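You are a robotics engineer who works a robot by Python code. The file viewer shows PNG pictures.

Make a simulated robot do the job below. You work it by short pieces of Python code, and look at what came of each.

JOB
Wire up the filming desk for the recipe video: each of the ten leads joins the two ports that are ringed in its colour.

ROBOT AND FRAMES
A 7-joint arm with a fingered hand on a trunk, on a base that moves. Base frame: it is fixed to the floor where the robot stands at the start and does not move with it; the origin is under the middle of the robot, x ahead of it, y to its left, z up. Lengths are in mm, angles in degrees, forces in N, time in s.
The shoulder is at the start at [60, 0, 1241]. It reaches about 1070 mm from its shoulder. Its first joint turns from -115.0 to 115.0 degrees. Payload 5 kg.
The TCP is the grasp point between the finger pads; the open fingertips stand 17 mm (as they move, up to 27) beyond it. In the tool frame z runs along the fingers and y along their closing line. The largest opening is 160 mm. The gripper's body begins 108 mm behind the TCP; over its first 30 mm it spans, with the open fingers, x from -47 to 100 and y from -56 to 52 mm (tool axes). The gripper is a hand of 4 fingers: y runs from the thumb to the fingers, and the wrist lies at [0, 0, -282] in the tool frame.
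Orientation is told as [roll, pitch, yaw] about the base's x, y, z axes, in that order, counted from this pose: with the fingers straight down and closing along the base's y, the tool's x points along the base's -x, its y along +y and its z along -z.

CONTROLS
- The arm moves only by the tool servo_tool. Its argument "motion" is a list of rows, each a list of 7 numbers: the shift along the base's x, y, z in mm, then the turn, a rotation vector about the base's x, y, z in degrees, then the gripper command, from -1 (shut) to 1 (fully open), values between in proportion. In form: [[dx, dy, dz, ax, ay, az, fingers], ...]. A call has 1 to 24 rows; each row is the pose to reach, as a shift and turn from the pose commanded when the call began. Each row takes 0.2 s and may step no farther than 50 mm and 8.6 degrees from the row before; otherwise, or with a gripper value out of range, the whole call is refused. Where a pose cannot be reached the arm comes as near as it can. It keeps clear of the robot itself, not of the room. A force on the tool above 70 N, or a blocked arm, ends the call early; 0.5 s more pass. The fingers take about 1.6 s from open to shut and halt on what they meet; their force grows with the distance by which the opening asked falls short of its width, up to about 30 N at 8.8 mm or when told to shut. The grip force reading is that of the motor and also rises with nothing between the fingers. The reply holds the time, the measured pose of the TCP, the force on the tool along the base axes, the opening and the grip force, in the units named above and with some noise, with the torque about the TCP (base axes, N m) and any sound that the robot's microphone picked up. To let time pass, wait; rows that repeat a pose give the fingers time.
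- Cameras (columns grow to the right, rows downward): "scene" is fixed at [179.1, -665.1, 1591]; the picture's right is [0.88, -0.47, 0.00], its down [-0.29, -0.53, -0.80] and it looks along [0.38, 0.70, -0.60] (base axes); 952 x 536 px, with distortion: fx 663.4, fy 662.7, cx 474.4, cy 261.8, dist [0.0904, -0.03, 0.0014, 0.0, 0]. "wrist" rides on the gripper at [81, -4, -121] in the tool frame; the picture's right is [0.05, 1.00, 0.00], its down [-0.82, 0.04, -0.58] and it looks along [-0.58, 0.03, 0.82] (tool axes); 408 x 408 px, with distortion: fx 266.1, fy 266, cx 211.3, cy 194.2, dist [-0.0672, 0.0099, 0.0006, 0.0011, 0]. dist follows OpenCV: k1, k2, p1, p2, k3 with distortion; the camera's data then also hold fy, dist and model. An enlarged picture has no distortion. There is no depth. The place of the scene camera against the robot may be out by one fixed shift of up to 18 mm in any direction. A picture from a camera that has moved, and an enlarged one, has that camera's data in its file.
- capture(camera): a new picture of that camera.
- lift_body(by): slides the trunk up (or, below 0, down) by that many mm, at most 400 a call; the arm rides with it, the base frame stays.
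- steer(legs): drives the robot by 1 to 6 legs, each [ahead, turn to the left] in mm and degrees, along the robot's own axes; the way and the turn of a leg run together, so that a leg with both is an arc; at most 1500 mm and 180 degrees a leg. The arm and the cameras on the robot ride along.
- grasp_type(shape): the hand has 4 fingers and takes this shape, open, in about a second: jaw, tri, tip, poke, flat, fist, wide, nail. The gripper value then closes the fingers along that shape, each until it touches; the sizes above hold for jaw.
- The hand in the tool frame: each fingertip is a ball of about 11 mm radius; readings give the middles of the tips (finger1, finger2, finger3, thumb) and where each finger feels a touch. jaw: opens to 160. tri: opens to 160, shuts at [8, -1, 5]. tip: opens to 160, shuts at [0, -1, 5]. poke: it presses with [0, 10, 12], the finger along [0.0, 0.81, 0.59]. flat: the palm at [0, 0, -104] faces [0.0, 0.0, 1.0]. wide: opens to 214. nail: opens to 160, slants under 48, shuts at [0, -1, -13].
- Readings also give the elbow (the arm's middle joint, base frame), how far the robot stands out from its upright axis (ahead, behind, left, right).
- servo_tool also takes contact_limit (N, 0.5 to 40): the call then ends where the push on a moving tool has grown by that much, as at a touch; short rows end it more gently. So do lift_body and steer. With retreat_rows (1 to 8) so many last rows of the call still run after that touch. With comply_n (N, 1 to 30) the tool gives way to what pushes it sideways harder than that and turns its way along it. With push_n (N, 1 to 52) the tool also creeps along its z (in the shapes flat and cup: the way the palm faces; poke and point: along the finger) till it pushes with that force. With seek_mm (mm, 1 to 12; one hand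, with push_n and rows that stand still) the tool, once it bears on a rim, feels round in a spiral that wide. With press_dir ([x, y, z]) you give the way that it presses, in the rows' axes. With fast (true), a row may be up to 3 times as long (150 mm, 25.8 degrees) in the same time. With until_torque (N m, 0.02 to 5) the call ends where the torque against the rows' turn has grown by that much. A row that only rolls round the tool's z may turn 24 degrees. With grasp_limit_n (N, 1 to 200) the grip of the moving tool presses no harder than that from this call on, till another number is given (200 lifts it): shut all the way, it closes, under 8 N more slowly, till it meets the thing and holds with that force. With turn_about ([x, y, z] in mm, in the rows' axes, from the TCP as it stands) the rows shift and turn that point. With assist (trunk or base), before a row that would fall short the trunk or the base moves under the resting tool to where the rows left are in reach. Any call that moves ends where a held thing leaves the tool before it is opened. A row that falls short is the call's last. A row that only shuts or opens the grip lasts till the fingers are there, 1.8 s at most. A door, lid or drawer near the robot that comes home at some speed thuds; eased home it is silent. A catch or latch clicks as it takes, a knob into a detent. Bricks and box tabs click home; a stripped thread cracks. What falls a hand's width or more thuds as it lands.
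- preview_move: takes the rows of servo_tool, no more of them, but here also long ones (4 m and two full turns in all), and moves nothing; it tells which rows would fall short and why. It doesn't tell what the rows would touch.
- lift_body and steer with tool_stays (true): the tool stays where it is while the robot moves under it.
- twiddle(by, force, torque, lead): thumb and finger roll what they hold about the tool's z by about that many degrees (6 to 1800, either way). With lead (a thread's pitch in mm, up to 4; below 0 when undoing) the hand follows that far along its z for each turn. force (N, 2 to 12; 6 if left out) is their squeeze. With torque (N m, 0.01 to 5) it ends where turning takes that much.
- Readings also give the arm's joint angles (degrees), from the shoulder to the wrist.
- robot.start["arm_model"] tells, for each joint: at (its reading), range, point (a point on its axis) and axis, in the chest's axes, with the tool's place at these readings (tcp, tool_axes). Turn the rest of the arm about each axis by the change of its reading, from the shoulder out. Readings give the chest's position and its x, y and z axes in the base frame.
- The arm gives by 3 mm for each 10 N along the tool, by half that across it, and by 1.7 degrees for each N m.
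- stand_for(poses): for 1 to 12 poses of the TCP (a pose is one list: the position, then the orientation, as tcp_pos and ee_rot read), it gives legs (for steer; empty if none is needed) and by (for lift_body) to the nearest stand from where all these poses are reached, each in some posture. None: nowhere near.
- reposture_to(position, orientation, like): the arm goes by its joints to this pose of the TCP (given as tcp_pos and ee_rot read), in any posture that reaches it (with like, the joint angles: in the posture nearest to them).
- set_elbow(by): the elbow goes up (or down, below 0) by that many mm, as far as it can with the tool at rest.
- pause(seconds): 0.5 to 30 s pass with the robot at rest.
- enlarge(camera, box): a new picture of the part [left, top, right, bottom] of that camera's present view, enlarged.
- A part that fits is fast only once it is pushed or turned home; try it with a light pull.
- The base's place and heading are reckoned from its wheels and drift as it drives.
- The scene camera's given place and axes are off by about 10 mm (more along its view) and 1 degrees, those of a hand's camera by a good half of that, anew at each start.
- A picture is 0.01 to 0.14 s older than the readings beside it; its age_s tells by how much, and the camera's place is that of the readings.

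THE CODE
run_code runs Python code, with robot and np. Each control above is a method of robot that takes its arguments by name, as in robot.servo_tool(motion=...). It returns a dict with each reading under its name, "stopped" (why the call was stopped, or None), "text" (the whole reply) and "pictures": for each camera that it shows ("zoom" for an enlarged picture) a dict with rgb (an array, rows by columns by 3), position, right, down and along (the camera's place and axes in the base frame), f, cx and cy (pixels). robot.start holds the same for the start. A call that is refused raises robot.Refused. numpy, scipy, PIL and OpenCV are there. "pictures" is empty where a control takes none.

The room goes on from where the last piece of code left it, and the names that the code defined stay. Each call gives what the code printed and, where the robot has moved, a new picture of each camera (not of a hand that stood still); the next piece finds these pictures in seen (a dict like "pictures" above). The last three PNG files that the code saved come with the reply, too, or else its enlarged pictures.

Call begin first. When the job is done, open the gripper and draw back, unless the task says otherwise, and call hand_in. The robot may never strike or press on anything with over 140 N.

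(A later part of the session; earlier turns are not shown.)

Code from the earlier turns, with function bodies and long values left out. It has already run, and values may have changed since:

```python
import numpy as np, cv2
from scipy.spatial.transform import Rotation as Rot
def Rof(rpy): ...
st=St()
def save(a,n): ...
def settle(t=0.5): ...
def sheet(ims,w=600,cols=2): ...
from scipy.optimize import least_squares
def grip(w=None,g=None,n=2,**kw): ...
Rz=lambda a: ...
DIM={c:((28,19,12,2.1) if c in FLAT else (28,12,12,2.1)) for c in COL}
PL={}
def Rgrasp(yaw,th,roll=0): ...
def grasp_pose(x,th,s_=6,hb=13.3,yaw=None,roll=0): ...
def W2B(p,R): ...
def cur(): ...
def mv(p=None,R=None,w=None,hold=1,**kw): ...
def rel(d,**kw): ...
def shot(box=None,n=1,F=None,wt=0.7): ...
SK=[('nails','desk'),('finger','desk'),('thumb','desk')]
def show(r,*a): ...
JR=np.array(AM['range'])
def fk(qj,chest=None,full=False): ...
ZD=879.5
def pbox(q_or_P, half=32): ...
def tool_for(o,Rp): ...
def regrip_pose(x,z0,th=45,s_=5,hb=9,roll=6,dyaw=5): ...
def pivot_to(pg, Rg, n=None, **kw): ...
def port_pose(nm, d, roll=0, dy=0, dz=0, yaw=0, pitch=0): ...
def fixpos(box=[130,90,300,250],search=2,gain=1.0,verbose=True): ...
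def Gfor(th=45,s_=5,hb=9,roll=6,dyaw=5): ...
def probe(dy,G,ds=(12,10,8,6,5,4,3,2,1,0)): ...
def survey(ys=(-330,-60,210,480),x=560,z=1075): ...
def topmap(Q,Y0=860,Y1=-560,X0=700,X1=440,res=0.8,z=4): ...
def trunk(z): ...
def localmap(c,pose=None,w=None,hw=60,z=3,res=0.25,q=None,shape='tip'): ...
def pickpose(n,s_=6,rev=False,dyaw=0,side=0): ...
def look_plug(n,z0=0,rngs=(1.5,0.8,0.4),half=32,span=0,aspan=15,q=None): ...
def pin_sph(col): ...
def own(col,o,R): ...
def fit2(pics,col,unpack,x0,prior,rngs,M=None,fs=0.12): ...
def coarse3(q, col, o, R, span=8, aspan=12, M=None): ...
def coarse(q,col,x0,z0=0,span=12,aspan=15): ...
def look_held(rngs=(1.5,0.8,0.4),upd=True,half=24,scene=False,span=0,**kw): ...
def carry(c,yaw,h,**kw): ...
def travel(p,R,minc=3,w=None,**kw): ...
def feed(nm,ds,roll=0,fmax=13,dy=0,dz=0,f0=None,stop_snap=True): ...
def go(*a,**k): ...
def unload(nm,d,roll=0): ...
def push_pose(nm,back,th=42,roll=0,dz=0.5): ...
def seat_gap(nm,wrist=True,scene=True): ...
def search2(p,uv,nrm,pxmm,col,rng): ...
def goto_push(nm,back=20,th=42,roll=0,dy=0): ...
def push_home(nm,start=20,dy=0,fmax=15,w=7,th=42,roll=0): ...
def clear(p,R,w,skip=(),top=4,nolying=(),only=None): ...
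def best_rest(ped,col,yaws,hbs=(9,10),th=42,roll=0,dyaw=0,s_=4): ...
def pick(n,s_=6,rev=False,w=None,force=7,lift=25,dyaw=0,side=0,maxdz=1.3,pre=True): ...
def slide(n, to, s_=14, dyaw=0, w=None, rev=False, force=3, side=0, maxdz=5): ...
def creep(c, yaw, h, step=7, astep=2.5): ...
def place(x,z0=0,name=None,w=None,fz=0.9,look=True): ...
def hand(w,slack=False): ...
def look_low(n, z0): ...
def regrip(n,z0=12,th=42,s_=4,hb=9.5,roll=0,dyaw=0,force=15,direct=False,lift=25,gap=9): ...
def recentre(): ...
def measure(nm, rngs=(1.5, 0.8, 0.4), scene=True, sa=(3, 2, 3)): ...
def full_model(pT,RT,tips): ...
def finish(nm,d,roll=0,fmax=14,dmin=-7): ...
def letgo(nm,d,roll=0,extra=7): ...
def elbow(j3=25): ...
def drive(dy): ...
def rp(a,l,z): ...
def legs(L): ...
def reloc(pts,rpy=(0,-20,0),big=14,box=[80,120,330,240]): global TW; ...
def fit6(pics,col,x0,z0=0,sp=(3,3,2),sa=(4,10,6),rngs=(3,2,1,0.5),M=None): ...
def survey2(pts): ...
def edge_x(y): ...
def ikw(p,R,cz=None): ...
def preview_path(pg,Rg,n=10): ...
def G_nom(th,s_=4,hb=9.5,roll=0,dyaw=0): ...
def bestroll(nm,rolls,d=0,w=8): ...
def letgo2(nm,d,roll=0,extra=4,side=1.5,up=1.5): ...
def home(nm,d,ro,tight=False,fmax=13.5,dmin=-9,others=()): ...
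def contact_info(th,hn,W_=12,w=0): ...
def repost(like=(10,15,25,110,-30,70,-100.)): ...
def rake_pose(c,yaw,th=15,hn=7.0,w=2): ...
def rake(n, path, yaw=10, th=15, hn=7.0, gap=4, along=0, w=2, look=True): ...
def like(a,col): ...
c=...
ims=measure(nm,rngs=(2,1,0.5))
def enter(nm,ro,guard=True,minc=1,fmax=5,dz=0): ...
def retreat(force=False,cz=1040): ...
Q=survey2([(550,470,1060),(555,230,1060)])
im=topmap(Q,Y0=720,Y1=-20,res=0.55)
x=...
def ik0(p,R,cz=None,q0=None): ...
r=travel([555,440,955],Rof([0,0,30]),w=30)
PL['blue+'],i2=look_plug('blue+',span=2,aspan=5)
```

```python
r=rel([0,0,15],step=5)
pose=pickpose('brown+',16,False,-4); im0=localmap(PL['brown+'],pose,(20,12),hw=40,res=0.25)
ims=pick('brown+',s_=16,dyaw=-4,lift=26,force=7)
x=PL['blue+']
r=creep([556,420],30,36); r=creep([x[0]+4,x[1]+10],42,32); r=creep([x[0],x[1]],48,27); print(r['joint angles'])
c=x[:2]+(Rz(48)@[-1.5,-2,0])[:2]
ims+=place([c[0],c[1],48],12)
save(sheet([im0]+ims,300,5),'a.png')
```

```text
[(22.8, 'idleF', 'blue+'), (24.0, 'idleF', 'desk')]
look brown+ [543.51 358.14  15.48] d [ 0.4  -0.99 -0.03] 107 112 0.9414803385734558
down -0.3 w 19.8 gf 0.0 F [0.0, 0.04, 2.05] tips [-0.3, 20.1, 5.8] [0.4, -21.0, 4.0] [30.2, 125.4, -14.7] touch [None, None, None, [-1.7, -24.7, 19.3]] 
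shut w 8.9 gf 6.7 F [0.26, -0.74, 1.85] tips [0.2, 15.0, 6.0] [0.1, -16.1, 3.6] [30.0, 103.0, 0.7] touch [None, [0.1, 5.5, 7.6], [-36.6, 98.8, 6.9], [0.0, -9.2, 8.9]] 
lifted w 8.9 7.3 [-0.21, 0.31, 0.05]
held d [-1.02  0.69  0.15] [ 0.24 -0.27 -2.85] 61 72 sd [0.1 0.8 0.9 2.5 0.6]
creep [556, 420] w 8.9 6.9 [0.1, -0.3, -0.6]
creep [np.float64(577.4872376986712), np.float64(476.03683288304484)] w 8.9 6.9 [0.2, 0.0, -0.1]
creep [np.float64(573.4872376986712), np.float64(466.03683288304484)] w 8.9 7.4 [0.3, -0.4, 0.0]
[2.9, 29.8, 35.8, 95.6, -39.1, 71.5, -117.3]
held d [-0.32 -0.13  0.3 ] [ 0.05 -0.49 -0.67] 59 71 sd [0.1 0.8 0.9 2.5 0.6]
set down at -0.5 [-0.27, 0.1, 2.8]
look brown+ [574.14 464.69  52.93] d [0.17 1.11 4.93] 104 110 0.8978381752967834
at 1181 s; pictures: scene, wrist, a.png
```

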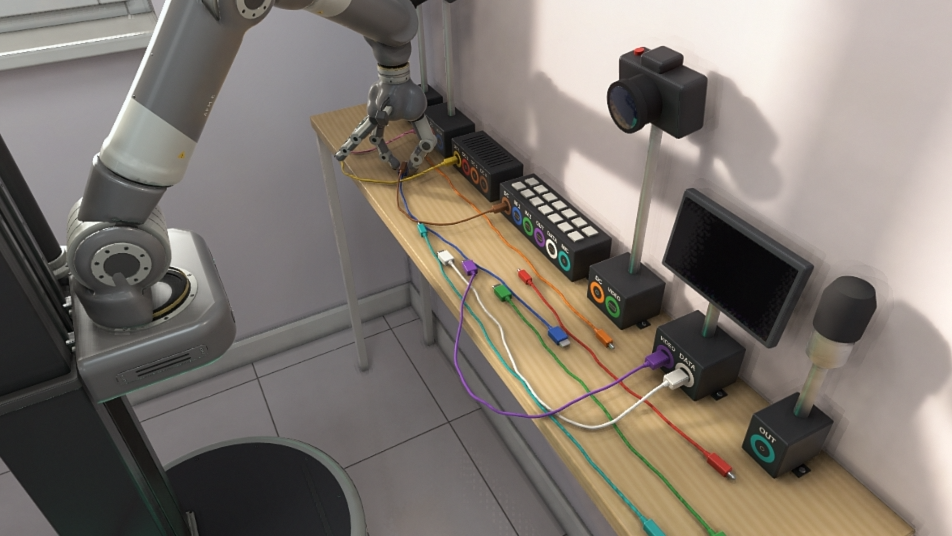

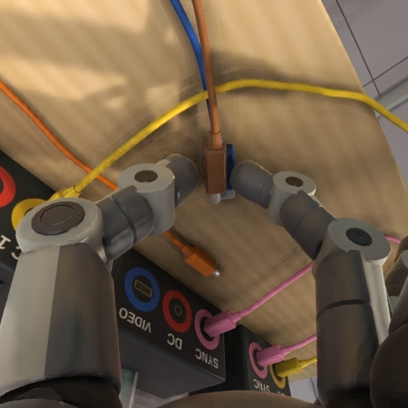

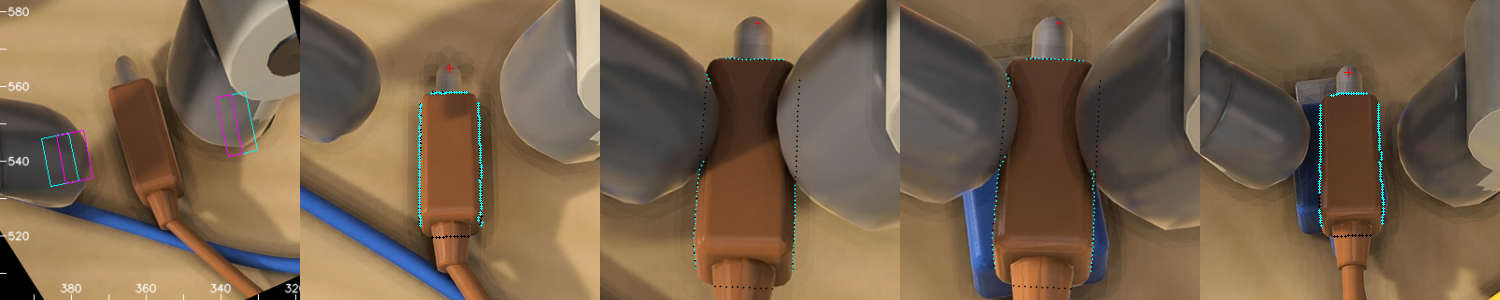

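```python
r=grip(21); st.w=21; r=rel([0,0,25],step=8); trunk(940)
kw=dict(th=42,s_=4,hb=10,roll=2,dyaw=0)
pg,Rg=regrip_pose(PL['brown+'],12,**kw); print(preview_path(pg+[0,0,25],Rg)); print(clear(pg,Rg,8,only='blue+',top=2))
r=pivot_to(pg+[0,0,25],Rg); print(r['joint angles'])
ims=regrip('brown+',12,force=14,direct=True,lift=30,**kw)
print(st.last['grip_width'],st.last['finger_force'],st.last['joint angles'])
save(sheet(ims,330,4),'a.png')
```

```text
every row is in reach
[(0.9, 'thumb', 'blue+'), (2.2, 'finger', 'blue+')]
[63.9, 7.9, 75.6, 121.5, 32.9, 39.0, -172.7]
[(3.5, 'idleRs', 'desk'), (5.3, 'thumb', 'blue+'), (6.4, 'finger', 'blue+')]
low brown+ [ 0.07 -0.15  1.04  0.02  0.2  -0.14] 58 72
at plug [0.44, 0.06, -0.05] None [63.5, 15.8, 78.5, 123.4, 24.9, 30.7, -164.0]
low brown+ [ 0.03  0.14  0.01 -0.03  0.36 -0.12] 57 71
shut w 9.5 gf 14.2 F [0.18, -0.04, 0.27] tips [-0.4, 13.6, 6.0] [0.3, -16.9, 3.7] [30.3, 100.5, 3.1] touch [None, [0.5, 4.8, 4.7], None, [-0.1, -6.8, 4.4]] 
held d [ 0.03 -0.7   0.33] [ 0.75 -2.18 -0.75] 25 30 sd [0.2 0.5 1.7 1.2 0.8]
9.5 14.0 [71.7, 17.8, 89.0, 121.0, 13.8, 33.8, -154.2]
at 1198 s; pictures: scene, wrist, a.png
```

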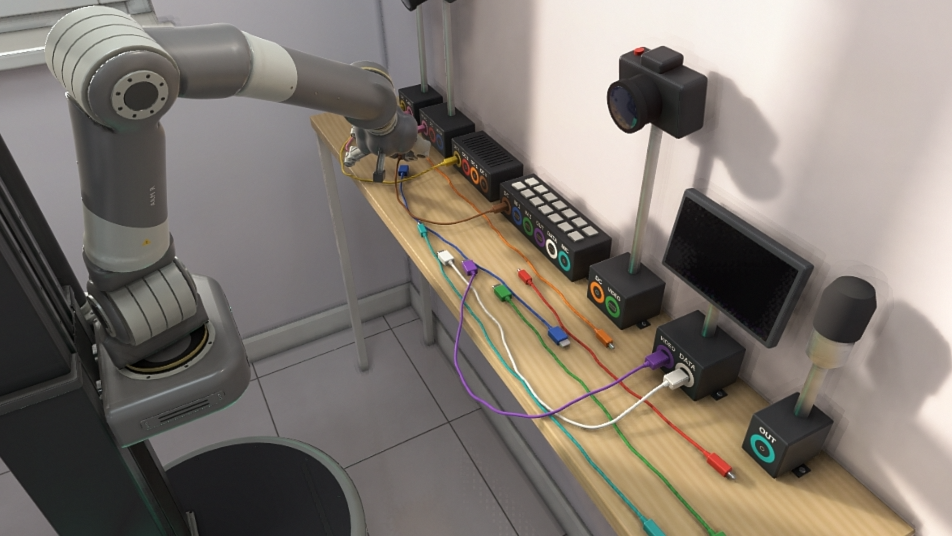

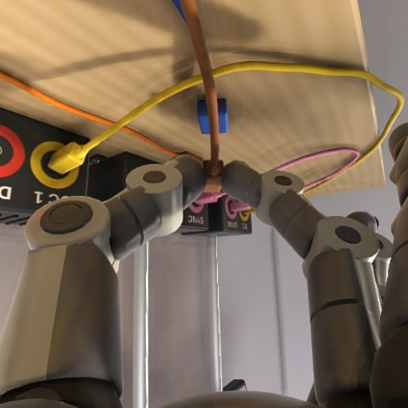

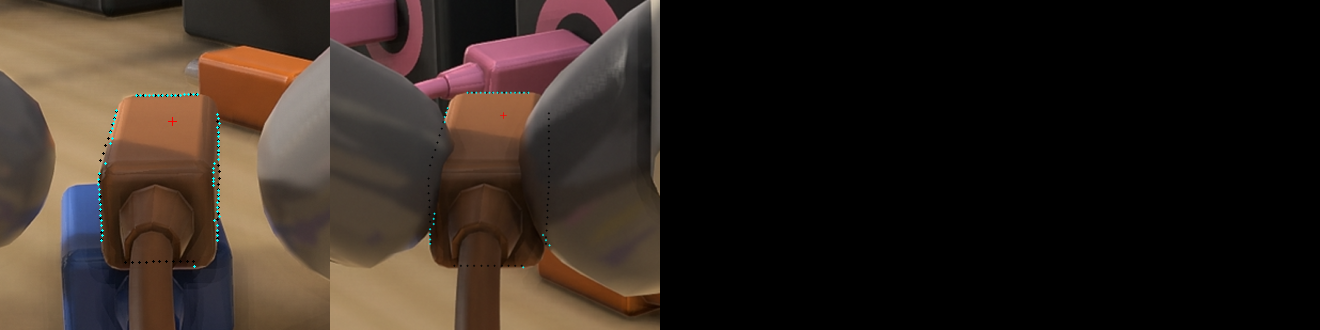

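```python
r=carry([590,410],25,66,guard=False,step=10,astep=3); print(r['joint angles'])
r=carry([615,330],3,62,guard=False,step=10,astep=3); print(r['joint angles'])
nm='P_brown'; ro=bestroll(nm,(0,5,8,11,14)); ro=11
r=travel(*tool_for(*port_pose(nm,28,ro,dz=22)),step=10,guard=False); ims=measure(nm,rngs=(2,1,0.5)); print(r['joint angles'])
save(sheet(ims,400,3),'a.png')
```

```text
[110.2, 9.6, 126.7, 125.0, -1.7, 25.5, -109.8]
[113.1, 9.0, 127.7, 125.3, -34.9, 25.9, -63.3]
0 [(-8.0, 'idleFs', 'P'), (5.1, 'idleRs', 'boot_P_yellow')]
5 [(-6.3, 'idleFs', 'P'), (2.2, 'idleRs', 'boot_P_yellow')]
8 [(-2.1, 'idleFs', 'P'), (2.2, 'idleRs', 'boot_P_yellow')]
11 [(2.4, 'idleFs', 'P'), (3.1, 'idleRs', 'boot_P_yellow')]
14 [(6.4, 'idleRs', 'boot_P_yellow'), (7.0, 'idleFs', 'P')]
fix [-0.75 -0.54  1.42] [ 0.12 -0.04  0.12] [('P_red', np.float64(0.59)), ('P_orange', np.float64(0.64)), ('P_brown', np.float64(0.32))]
scene [-0.8  -0.38  0.02] 4
measure [ 0.47  0.24 -0.53 -0.58 -0.94 -2.21] [(34, 35), (37, 37)] 53 sd [0.1 0.2 0.2 1.6 0.6 0.7]
[93.2, 14.6, 102.2, 124.6, -23.3, 20.4, -71.0]
at 1204 s; pictures: scene, wrist, a.png
```

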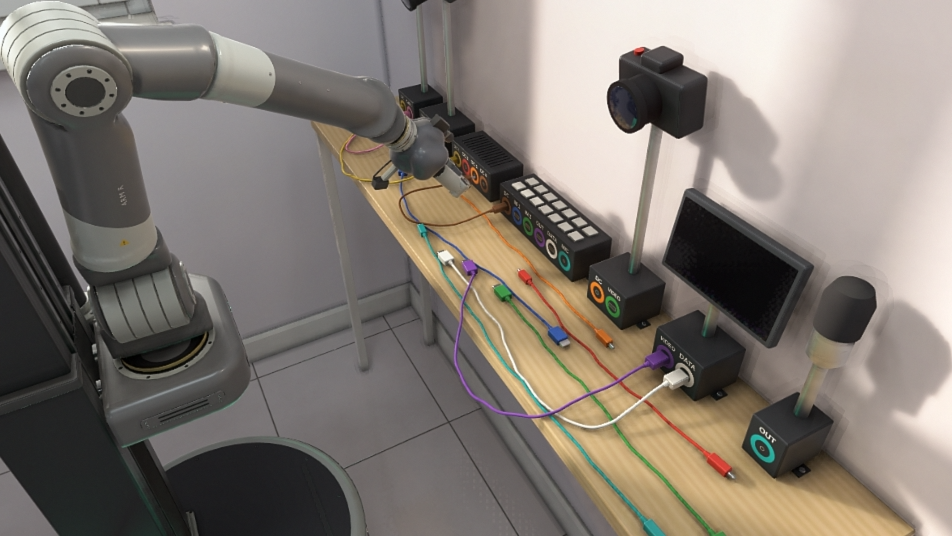

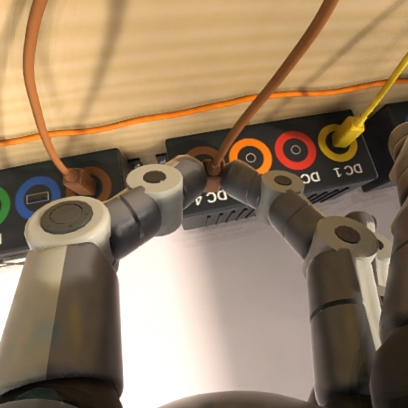

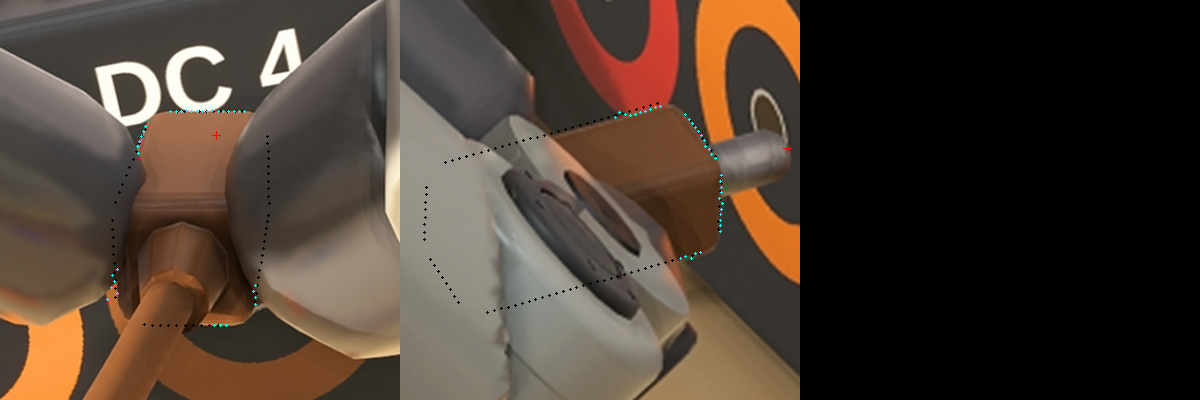

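```python
ro=13; d=enter(nm,ro,guard=False)
```

```text
fix [-0.39  0.5  -0.9 ] [ 0.07 -0.04 -0.13] [('P_brown', np.float64(0.4))]
scene [-0.4   0.04  0.04] 4
measure [ 0.13 -0.05 -0.03  0.12 -0.1   0.34] [(33, 34), (45, 53)] 72 sd [0.1 0.2 0.2 1.5 0.6 0.6]
[79.3, 18.9, 87.6, 123.8, -23.6, 17.5, -72.8]
10.0 [-0.1 -0.1 -0.2] w 8.6 gf 14.7 idle False False [94.4, 3.6]
8.5 [-0.4  0.3  0.2] w 8.6 gf 14.0 idle False False [94.4, 3.6]
7.0 [-2.  -0.1 -0.1] w 8.6 gf 14.1 idle False False [94.4, 3.6]
5.5 [-3.3 -0.1  0.1] w 8.6 gf 14.4 idle False False [94.4, 3.6]
4.0 [-3.8  0.   0.3] w 8.7 gf 13.8 idle False False [94.4, 3.6]
at 1211 s; pictures: scene, wrist, a.png
```

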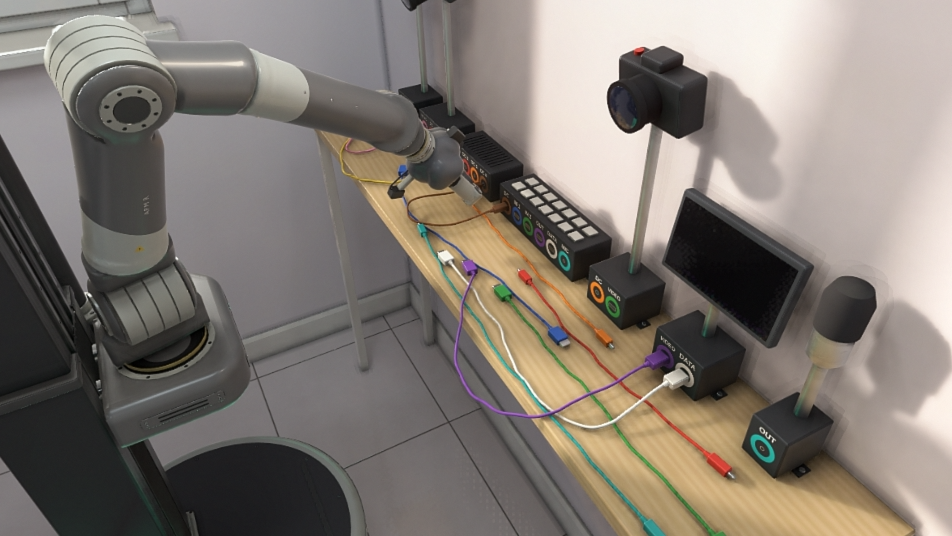

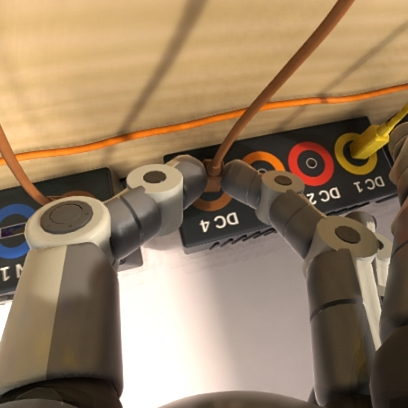

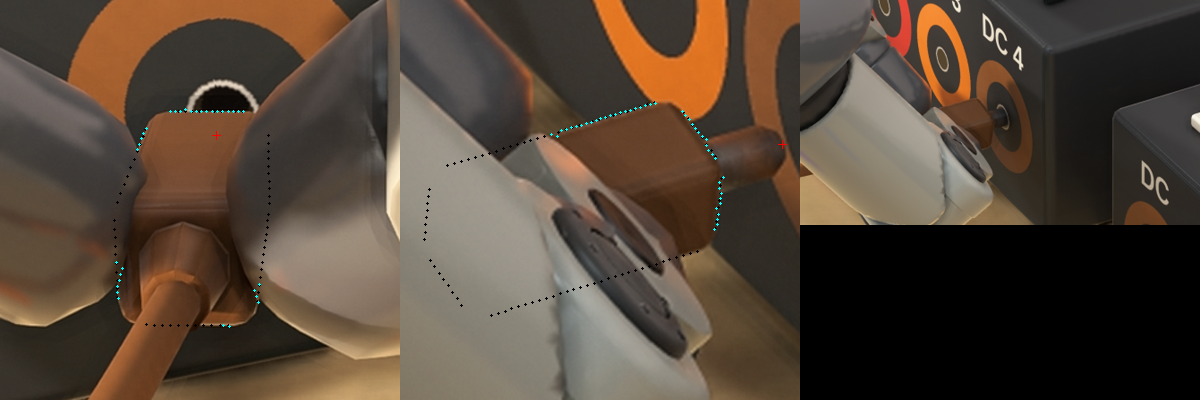

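```python
d=home(nm,4,ro,others=('P_yellow',)); print(st.last['joint angles'])
```

```text
HEARD snap
finish 3:-5/-0/1 2:-7/0/0 1:-7/0/1 0:-9/-0/1 -1:-11/-0/1 -2:-8/-0/1 -3:-8/-0/0 -4:-8/-0/0 -5:-10/-1/0 -6:-13/-0/0 -7:-15/1/0 w 8.7 13.8 snap
unloaded at 0.3 [-1.23, 0.0, -0.07]
open [0.1, 0.3, -0.29] None
gap P_brown [ 0.92 -0.08  0.39 12.22 -0.09 -0.49] 171 195
gap P_yellow [ 1.01 -0.01 -0.18 15.15 -3.34 -0.82] 139 176
[91.7, 18.1, 100.3, 124.4, -20.3, 21.3, -76.8]
at 1229 s; pictures: scene, wrist, a.png
```

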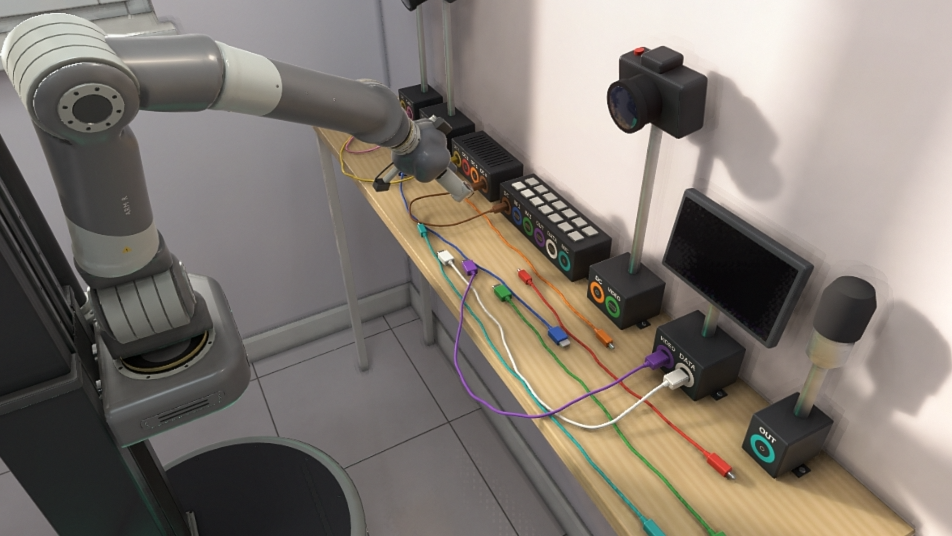

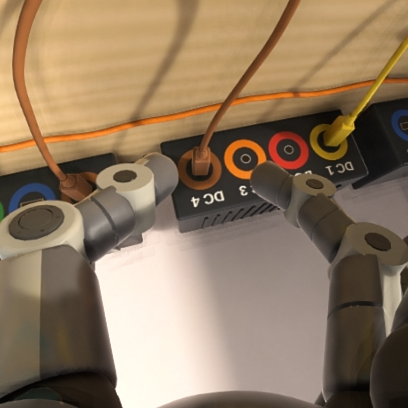

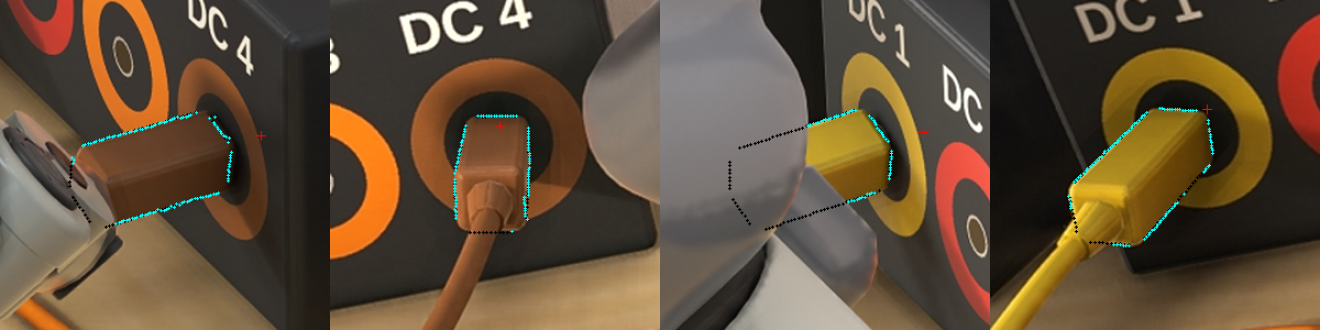

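```python
def repush(nm,roll=None,dy=0,fmax=14,first=False):
    roll=st.roll.get(nm,0) if roll is None else roll
    p,R=push_pose(nm,20,42,roll); p=p+[0,dy,0]
    print(clear(*push_pose(nm,6,42,roll),7,skip=[(k,b+nm) for k in('finger','thumb','nails') for b in('plug_','boot_')],top=3))
    r=travel(p+[-8,0,40],R,w=18,guard=False); fixpos(); r=mv(p+[0,0,16],R,step=10); r=mv(p,R,step=4,hold=2); show(r,'at push')
    push_home(nm,16,dy,fmax=fmax,roll=roll)
    r=rel([-4,0,28],step=8); r=grip(40); st.w=40
    return seat_gap(nm)[1]
ims=repush('P_brown',12)
r=rel([0,0,15])
ims+=repush('P_yellow',12)
save(sheet(ims,330,4),'a.png'); print(st.last['joint angles'])
```

```text
[(11.0, 'nails', 'desk'), (16.0, 'thumb', 'desk'), (18.3, 'nails', 'P')]
fix [ 0.3  -0.   -0.15] [-0.03  0.08  0.06] [('P_red', np.float64(0.71)), ('P_orange', np.float64(0.96)), ('P_brown', np.float64(0.73))]
at push w 17.7 gf 0.0 F [-0.24, -0.25, 0.14] tips [0.0, 18.9, 5.9] [-0.7, -21.4, 3.3] [30.0, 124.9, -14.7] touch None 
push 14:0/-0/-0 w6 12:0/-0/-0 w6 10:-0/-0/-0 w6 8:0/0/0 w6 6:-1/-0/-0 w6 4:-2/-0/0 w8 3:-2/1/-0 w9 2:-4/-0/-0 w9 1:-7/0/0 w9 0:-8/-0/0 w9 -1:-13/-0/0 w9
gap P_brown [ 0.02  0.11  0.13 13.21 -0.06 -0.25] 155 183
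[(11.1, 'nails', 'desk'), (16.1, 'thumb', 'desk'), (19.4, 'nails', 'P')]
fix [-0.76  1.39  0.71] [0.   0.01 0.05] [('A_blue', np.float64(0.53)), ('P_yellow', np.float64(0.69)), ('P_red', np.float64(0.45))]
at push w 17.5 gf 0.1 F [0.22, 0.78, -0.02] tips [-0.6, 19.2, 6.0] [0.1, -20.8, 3.5] [29.8, 125.3, -14.8] touch None 
push 14:-0/-0/0 w7 12:0/0/-0 w7 10:-0/0/-0 w7 8:0/-0/0 w8 6:-2/0/-0 w7 5:-3/0/0 w7 4:-3/0/0 w7 3:-4/-0/-0 w8 2:-4/-0/0 w8 1:-5/0/0 w8 0:-2/0/-0 w6 -1:-2/1/-0 w7
STOPPED stopped in row 4: the held thing left the tool; the commanded pose is now the measured one
t 1274.9 tcp [642.8, 418.5, 913.6] rot [18.9, -40.4, -12.3] F [-0.2, -0.8, -0.1] M [0.01, 0.0, 0.0] w 11.5 gf 0.1 stop stopped in row 4: the held thing left the tool; the commanded pose is now the meas
gap P_yellow [ 0.55 -0.13  0.02 14.04 -0.83  2.53] 185 188
[73.1, -7.6, 88.0, 123.1, 20.3, 16.5, -92.0]
at 1279 s; pictures: scene, wrist, a.png
```

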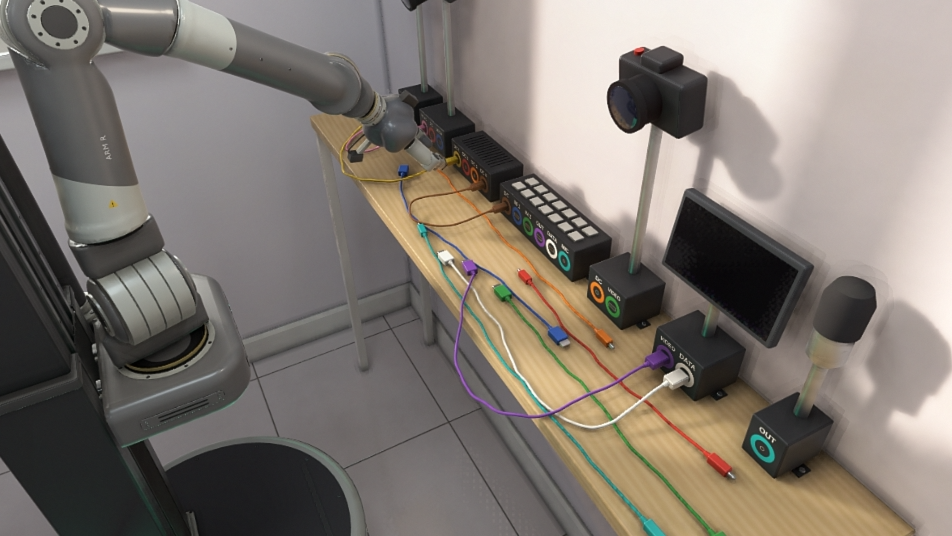

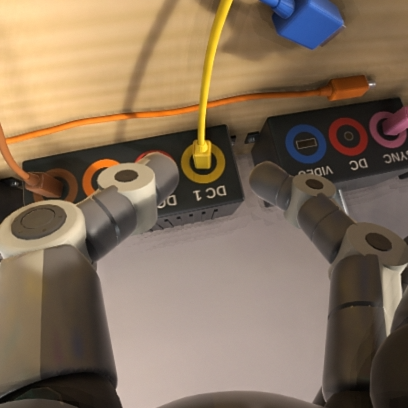

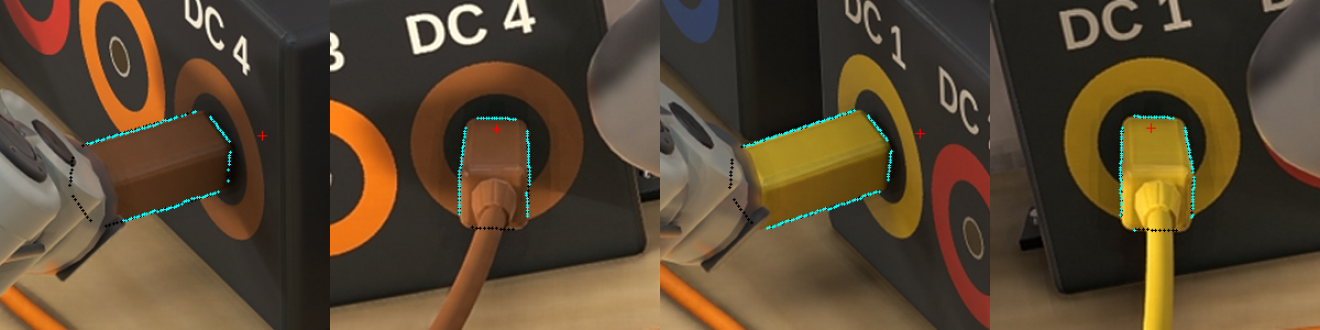

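```python
def reseat(nm,roll=None,th=42,hb=9.3,gro=0,dyaw=0,fmax=12,tight=False,g0=0.5,extra=7):
    roll=st.roll.get(nm,0) if roll is None else roll; col=nm[2:]; W_=DIM[col][1]; st.col=col; st.G=G_nom(th,4,hb,gro,dyaw)
    p,R=tool_for(*port_pose(nm,g0,roll))
    r=travel(p+[-12,0,32],R,w=W_+extra,guard=False,minc=1); fixpos(); r=mv(p+[-5,0,12],R,step=8); r=mv(p,R,step=3,hold=2); show(r,'at plug')
    r=grip(g=-1,n=2,grasp_limit_n=6); r=grip(g=-1,n=3,grasp_limit_n=14); r=settle(0.5); show(r,'shut'); st.slack=True
    d=finish(nm,g0,roll,fmax=fmax,dmin=-8)
    if tight: letgo2(nm,d,roll,side=tight)
    else: letgo(nm,d,roll)
    r=rel([-15,0,22],step=8); r=grip(40); st.w=40
    return seat_gap(nm)[1]
ims=reseat('P_yellow',13)
save(sheet(ims,330,4),'a.png'); print(st.last['joint angles'])
```

```text
fix [-1.01 -0.09  0.25] [0.13 0.08 0.01] [('P_yellow', np.float64(0.78)), ('P_red', np.float64(0.45))]
at plug w 18.3 gf 0.0 F [-0.26, 0.44, -0.16] tips [-0.7, 20.1, 6.4] [0.1, -21.9, 3.4] [29.3, 124.7, -15.8] touch None 
shut w 8.2 gf 13.9 F [1.29, 0.46, 0.19] tips [-0.1, 13.8, 5.1] [-0.8, -15.6, 3.8] [30.0, 95.1, 5.4] touch [None, [0.2, 6.3, 5.2], None, [0.0, -6.7, 3.7]] 
finish -0.5:-2/-0/-0 -1.5:-5/-0/0 -2.5:-7/-0/-0 -3.5:-9/-0/0 -4.5:-11/-1/0 -5.5:-13/-1/0 w 8.6 13.9 None
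unloaded at -0.5 [-1.64, -0.09, -0.11]
open [0.04, -0.07, -0.23] None
gap P_yellow [-0.03  0.12  0.09 12.9   0.26 -0.39] 184 188
[73.8, -9.6, 87.4, 123.8, 32.9, 16.8, -103.5]
at 1298 s; pictures: scene, wrist, a.png
```

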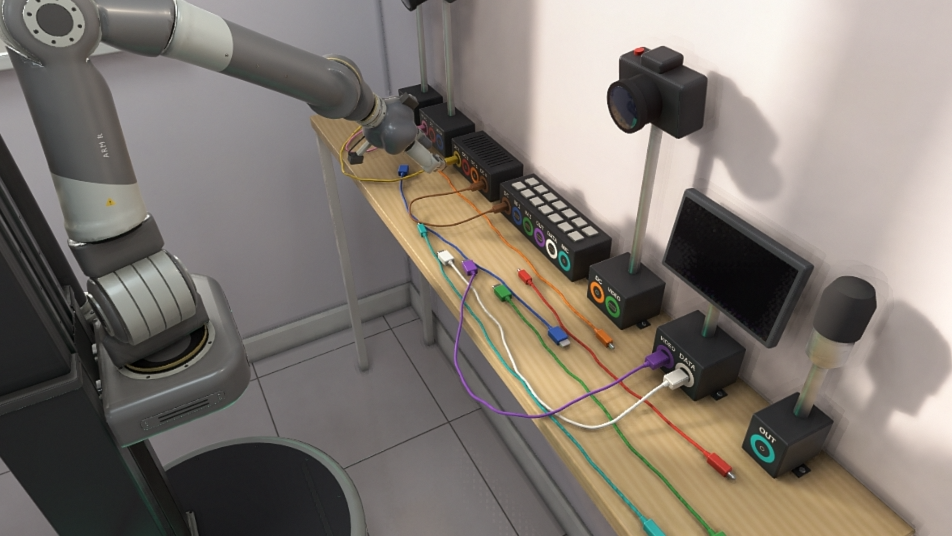

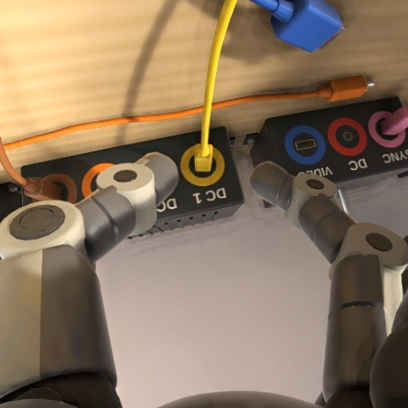

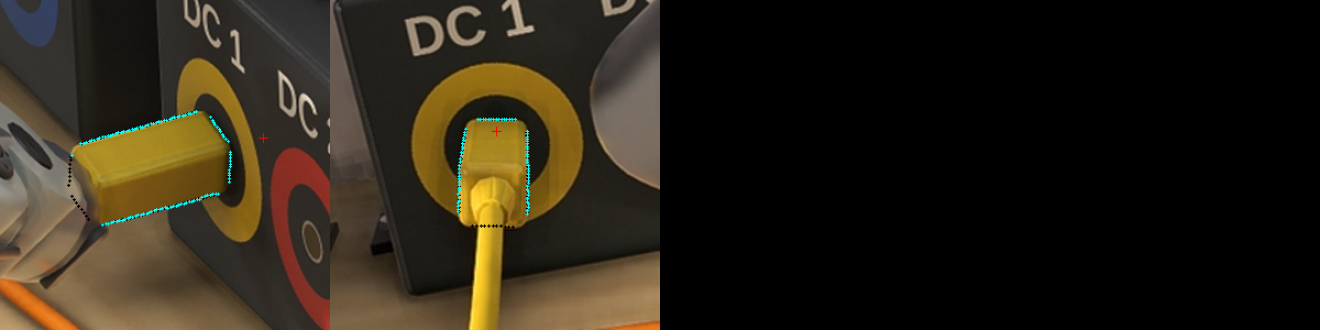

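```python
retreat(force=True)
yb=st.last['chest position'][1]
r=travel([390,yb,1200],Rof([0,0,0]),guard=False)
def move_base(y,x=8):
    h=st.last['robot x, y, heading']; r=legs([[60-h[0],0]]); h=r['robot x, y, heading']
    r=legs([[0,90-h[2]]]); h=r['robot x, y, heading']; r=legs([[y-h[1],0]]); h=r['robot x, y, heading']
    r=legs([[0,-h[2]]]); h=r['robot x, y, heading']; r=legs([[x-h[0],0]]); return r
r=move_base(35)
B_,W__,res=reloc([(520,130,1040),(520,370,1040),(520,-150,1040)],big=14)
save(shot()['rgb'],'a.png')
```

```text
reposture None [18.1, -9.6, 27.9, 99.1, -30.5, 108.6, -114.8]
[50.1, 0] None [64.6, 237.9, 0.2] [443.3, 232.2, 1201.5] None
[0, 89.8] None [63.8, 232.7, 89.4] [69.3, 618.3, 1200.7] None
[-197.7, 0] None [59.3, 33.7, 89.7] [67.0, 415.4, 1199.5] None
[0, -89.7] None [60.7, 30.1, 0.8] [442.5, 32.0, 1200.4] None
[-52.7, 0] None [4.8, 32.2, 0.9] [389.4, 32.3, 1201.6] None
0 0 [ 3.53  2.04  1.45  0.   -0.02  0.04] [ 1.67 -0.44 -0.68 -0.12  0.05  0.24] 6
0 1 [ 3.61  2.05  1.39  0.   -0.02  0.04] [ 1.61 -0.48 -0.61 -0.12  0.05  0.24] 6
1 0 [ 5.04  3.12  2.39 -0.07  0.15  0.23] [ 0.03 -0.9  -0.47  0.09 -0.06  0.11] 6
1 1 [ 3.01  2.85  2.31  0.   -0.02  0.1 ] [ 1.9  -0.6  -0.55  0.01  0.07  0.24] 6
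2 0 [0. 0. 0. 0. 0. 0.] [0. 0. 0. 0. 0. 0.] 0
2 1 [0. 0. 0. 0. 0. 0.] [0. 0. 0. 0. 0. 0.] 0
TW [0.28 1.05 2.62 0.97] rms [0.27 0.71 0.46]
at 1335 s; pictures: scene, wrist, a.png
```

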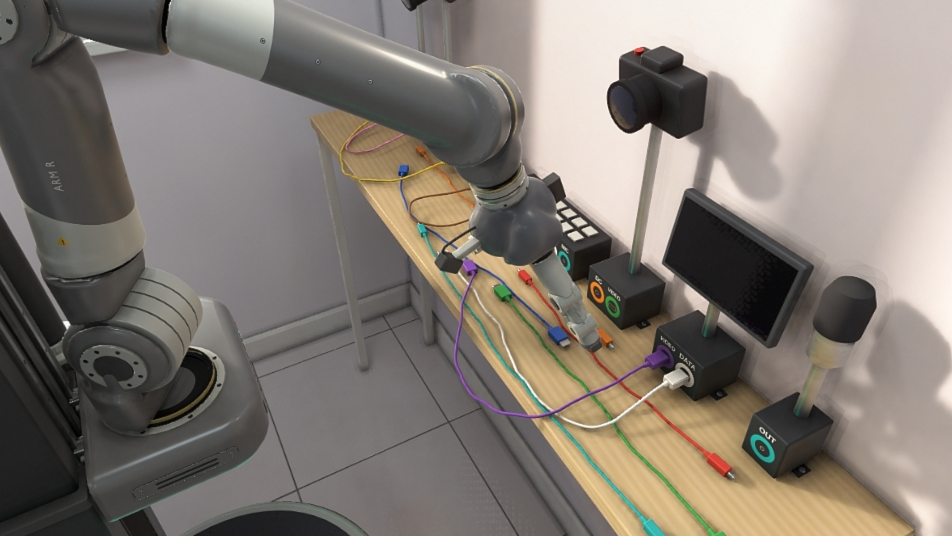

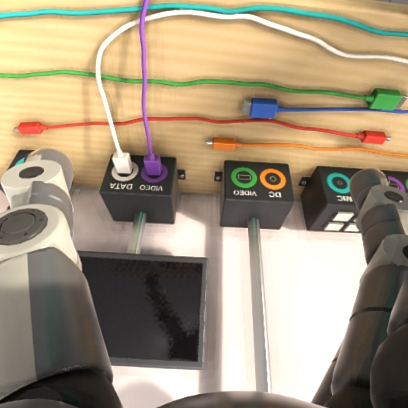

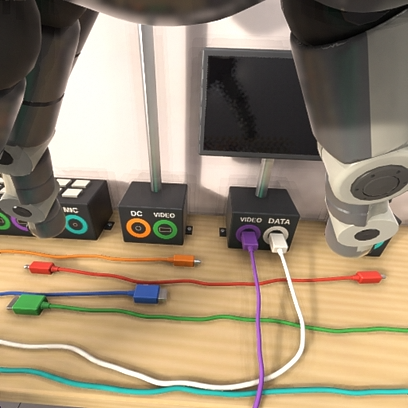

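```python
B_,W__,res=reloc([(520,-150,1040),(520,110,1040),(520,370,1040)],big=4)
Q=survey2([(550,130,1060),(555,-110,1060),(550,-360,1060)])
im=topmap(Q,Y0=340,Y1=-560,res=0.62); save(im,'a.png'); print(st.last['joint angles'])
```

```text
0 0 [ 1.79 -0.34 -0.33  0.03  0.22  0.23] [ 0.17 -0.07  0.23  0.01  0.05  0.01] 4
0 1 [ 1.71 -0.36 -0.39  0.03  0.2   0.23] [ 0.19 -0.07  0.23  0.01  0.05  0.01] 4
1 0 [ 0.01  0.53  0.08 -0.14  0.14  0.15] [ 0.08 -0.06  0.1   0.    0.02  0.01] 6
1 1 [ 0.    0.53  0.06 -0.14  0.14  0.14] [ 0.07 -0.09  0.09  0.01  0.02  0.01] 6
2 0 [-0.66 -0.53 -0.12 -0.07  0.05  0.21] [ 0.05 -0.02  0.06  0.    0.01  0.  ] 6
2 1 [-0.64 -0.54 -0.09 -0.07  0.06  0.21] [ 0.01 -0.01  0.01  0.    0.    0.  ] 6
TW [0.48 1.24 0.83 0.26] rms [0.28 0.29 0.4 ]
[56.4, 26.0, 19.5, 75.7, -29.1, 87.0, -152.2]
at 1350 s; pictures: scene, wrist, a.png
```

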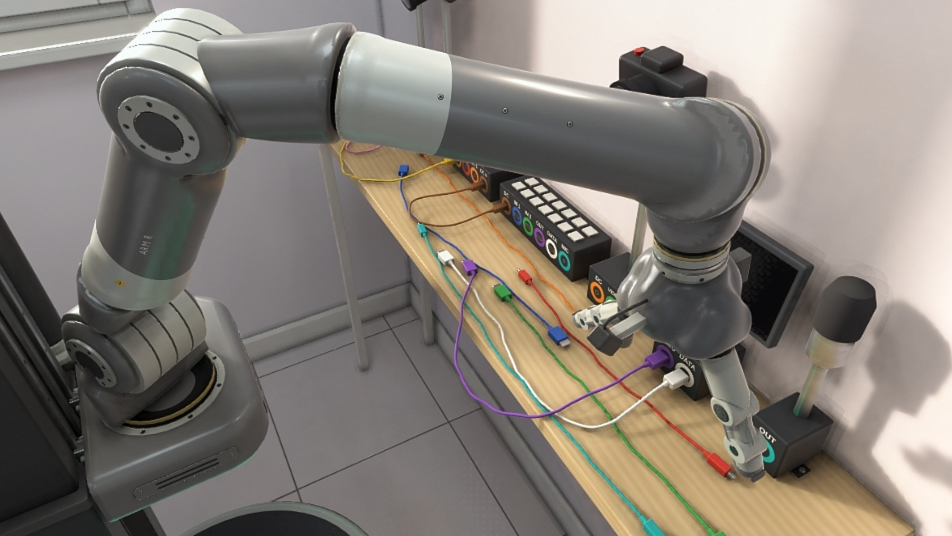

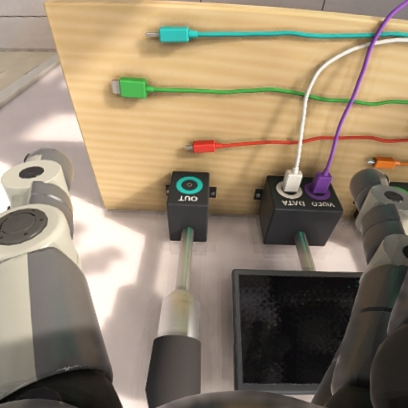

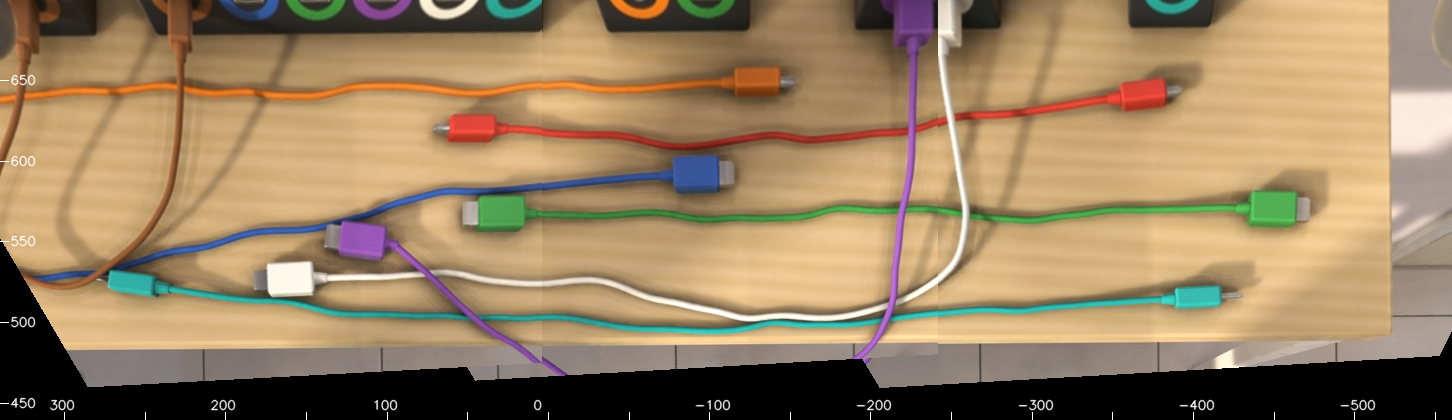

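```python
PL.update({'teal+':np.array([523,258,78.]),'white+':np.array([525,157,90.]),'purple+':np.array([549,112,84.]),'green+':np.array([566,28,90.]),'red+':np.array([619,45,90.]),'teal-':np.array([516,-403,-88.])})
for n,k in (('teal+',0),('white+',0),('purple+',0),('green+',0),('red+',0),('blue-',1),('orange-',1),('red-',2),('green-',2),('teal-',2)):
    PL[n],_=look_plug(n,span=6,q=Q[k])
q0=[20,15,25,110,-25,70,-110]
for yw in (50,60,70):
    p,R=pickpose('red+',12,False,yw-90); print(yw,clear(p,R,22,SK,nolying=['red+'],top=2),ik0(p,R,1040,q0))
for ped in ('purple+','white+'):
  for yw in (30,45,60,75,90):
    pg,Rg=regrip_pose(np.r_[PL[ped][:2],yw],12,42,4,9.5,2,0); print(ped,yw,[ik0(pg,Rg,cz,[60,15,70,120,30,35,-160]) for cz in (900,1040)],ik0(pg,Rg,1100,[10,20,20,130,-90,-40,-30]))
```

```text
look teal+ [523.87 255.86  81.44] d [ 0.87 -2.14  3.44] 107 121 0.9557415246963501
look white+ [526.51 159.51  92.06] d [1.51 2.51 2.06] 141 147 0.901288628578186
look purple+ [550.11 115.57  82.32] d [ 1.11  3.57 -1.68] 129 148 0.961341142654419
look green+ [566.7   31.07  89.77] d [ 0.7   3.07 -0.23] 101 121 0.9391005039215088
look red+ [619.16  48.57  89.19] d [ 0.16  3.57 -0.81] 83 113 0.8399680256843567
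look blue- [590.9  -91.88 -86.58] d [-0.1   4.36  3.58] 59 115 0.8945469856262207
look orange- [ 647.76 -128.98  -89.15] d [ 0.17  0.8  -0.66] 96 119 0.9283827543258667
look red- [ 640.39 -373.98  -85.4 ] d [-0.61  6.02 -3.4 ] 66 119 0.6209424734115601
look green- [ 569.62 -447.8   -92.1 ] d [-0.4   1.31 -2.6 ] 117 149 0.9609510898590088
look teal- [ 515.32 -400.99  -87.15] d [-0.68  2.01  0.85] 103 119 0.9920493364334106
50 [(0.8, 'thumb', 'S'), (7.1, 'thumb', 'keys')] ([19, 27, 25, 98, -31, 66, -145], np.float64(0.0))
60 [(-4.3, 'thumb', 'S'), (0.4, 'thumb', 'keys')] ([19, 27, 25, 98, -31, 66, -155], np.float64(0.0))
70 [(-7.9, 'thumb', 'S'), (-4.1, 'thumb', 'keys')] ([19, 27, 25, 98, -31, 66, -165], np.float64(0.0))
purple+ 30 [([0, -11, -5, 133, 38, 38, -168], np.float64(0.1)), ([83, 26, 84, 142, 35, 0, -161], np.float64(0.01))] ([26, 15, 19, 143, -55, -28, -51], np.float64(0.09))
purple+ 45 [([103, 31, 108, 127, -8, 38, -143], np.float64(0.02)), ([81, 31, 77, 136, 18, 16, -168], np.float64(0.0))] ([31, 19, 20, 137, -84, -34, -36], np.float64(0.0))
purple+ 60 [([94, 31, 95, 120, -4, 51, -168], np.float64(0.01)), ([78, 40, 75, 128, -5, 31, -168], np.float64(0.0))] ([33, 24, 19, 129, -104, -43, -26], np.float64(0.0))
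purple+ 75 [([82, 47, 94, 111, -27, 66, -168], np.float64(0.01)), ([75, 54, 79, 118, -29, 49, -168], np.float64(0.0))] ([33, 29, 19, 119, -117, -54, -20], np.float64(0.0))
purple+ 90 [([69, 71, 104, 101, -60, 91, -168], np.float64(0.01)), ([70, 79, 92, 109, -64, 78, -168], np.float64(0.01))] ([31, 34, 19, 110, -126, -66, -17], np.float64(0.0))
white+ 30 [([5, -14, 5, 136, 40, 35, -163], np.float64(0.66)), ([79, 21, 86, 143, -12, -2, -104], np.float64(2.69))] ([15, 14, 16, 143, -47, -25, -53], np.float64(4.31))
white+ 45 [([97, 41, 114, 131, -33, 36, -114], np.float64(0.02)), ([80, 29, 82, 141, 27, 10, -168], np.float64(0.01))] ([25, 16, 19, 142, -73, -32, -42], np.float64(0.0))
white+ 60 [([98, 26, 103, 124, 3, 47, -168], np.float64(0.02)), ([77, 36, 78, 133, 3, 25, -168], np.float64(0.0))] ([28, 20, 19, 134, -97, -40, -31], np.float64(0.0))
white+ 75 [([83, 41, 96, 116, -18, 60, -168], np.float64(0.01)), ([73, 48, 78, 124, -20, 41, -168], np.float64(0.0))] ([28, 25, 19, 125, -112, -50, -24], np.float64(0.0))
white+ 90 [([71, 60, 99, 107, -44, 79, -168], np.float64(0.01)), ([69, 66, 85, 115, -47, 63, -168], np.float64(0.0))] ([27, 31, 19, 116, -123, -61, -20], np.float64(0.0))
at 1350 s; pictures: none, as the robot has not moved
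```

```python
st.pth=0
def pickpose(n,s_=6,rev=False,dyaw=0,side=0):
    x=PL[n]; th=st.pth; pg,Rg=grasp_pose(x,th,s_,hb=14.1+0.07*th,yaw=x[2]+dyaw+(180 if rev else 0),roll=-2.3); return pg+Rg[:,1]*side,Rg
r=travel([560,-100,1040],Rof([0,-10,0]),w=40); r=travel([600,45,965],Rof([0,-12,45]),w=30); print(r['joint angles'])
PL['red+'],i_=look_plug('red+',span=5)
st.pth=12
pose=pickpose('red+',14,False,-30); print(clear(*pose,25,SK,nolying=['red+'],top=3))
save(sheet([i_['im'],localmap(PL['red+'],pose,(25,14),hw=50,res=0.25)],400,3),'a.png')
```

```text
[37.8, 17.8, 38.9, 105.8, -19.9, 60.7, -149.2]
look red+ [617.77  50.81  89.92] d [-1.39  2.24  0.73] 118 119 0.9091749787330627
[(0.9, 'thumb', 'S'), (7.3, 'thumb', 'keys'), (13.3, 'finger', 'green+pin')]
at 1356 s; pictures: scene, wrist, a.png
```

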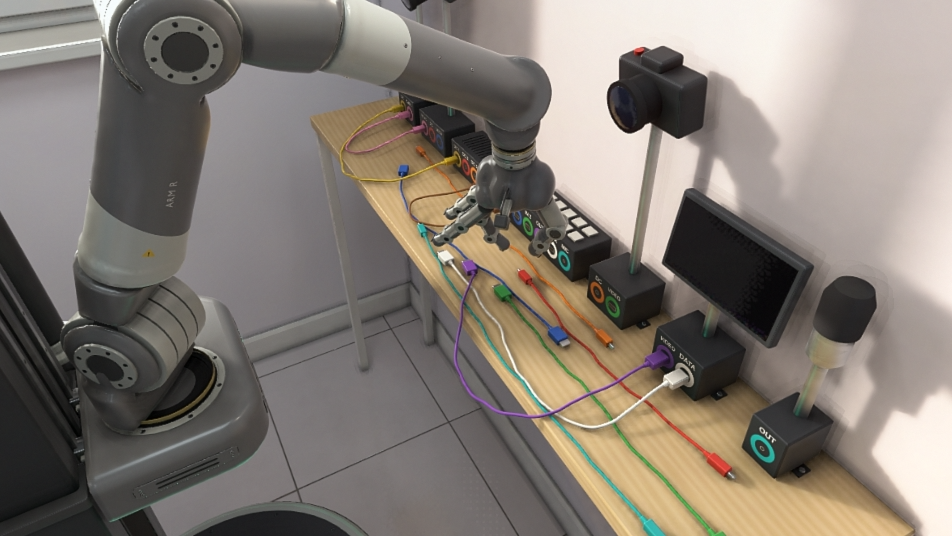

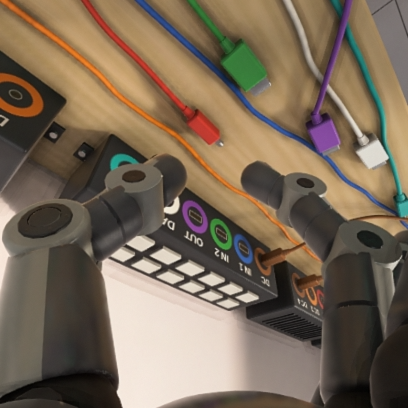

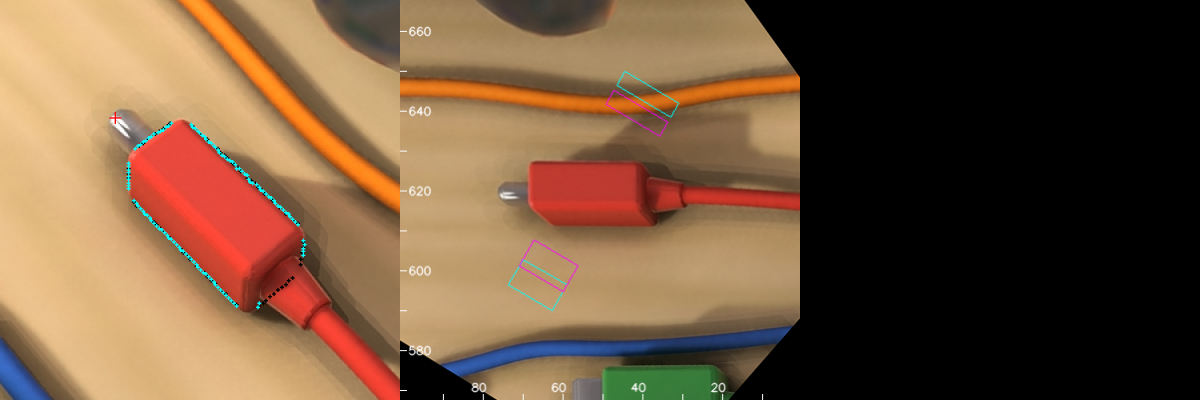

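```python
st.pth=0; x=PL['red+']
r=travel([615,30,960],Rgrasp(0,15,-2.3),w=14); r=grip(3.5); st.w=3.5
ims=rake('red+',[(x[0]-10,x[1]+1,0),(x[0]-22,x[1]+5,0)],yaw=0,hn=6.5,along=-26,w=3.5)
q=shot(pbox([605,50,ZD],60)); PL['red+']=np.array([607,53,50.]); PL['red+'],i_=look_plug('red+',span=8,aspan=30,q=q)
pose=pickpose('red+',12); print(clear(*pose,20,SK,nolying=['red+'],top=3))
ims.append(localmap(PL['red+'],pose,(20,12),q=q,hw=50,res=0.25))
save(sheet(ims+[i_['im']],330,4),'a.png')
```

```text
[(6.5, 'nails', 'desk'), (11.2, 'thumb', 'desk'), (11.3, 'finger', 'desk')]
rake down w 3.6 gf 0.1 F [-0.25, -0.29, -0.13] tips [-0.1, 11.8, 5.0] [0.1, -14.0, 3.7] [29.8, 124.6, -14.8] touch None 
rake 607.7671784945398 51.808023179669426 [0.33, 0.08, 0.82] None
rake 595.7671784945398 55.808023179669426 [0.15, -0.27, -0.47] None
look red+ [597.52  51.21  68.49] d [-9.48 -1.79 18.49] 11 118 0.2875920236110687
[(-3.0, 'finger', 'green+pin'), (-1.0, 'nails', 'green+pin'), (2.8, 'finger', 'green+')]
at 1368 s; pictures: scene, wrist, a.png
```

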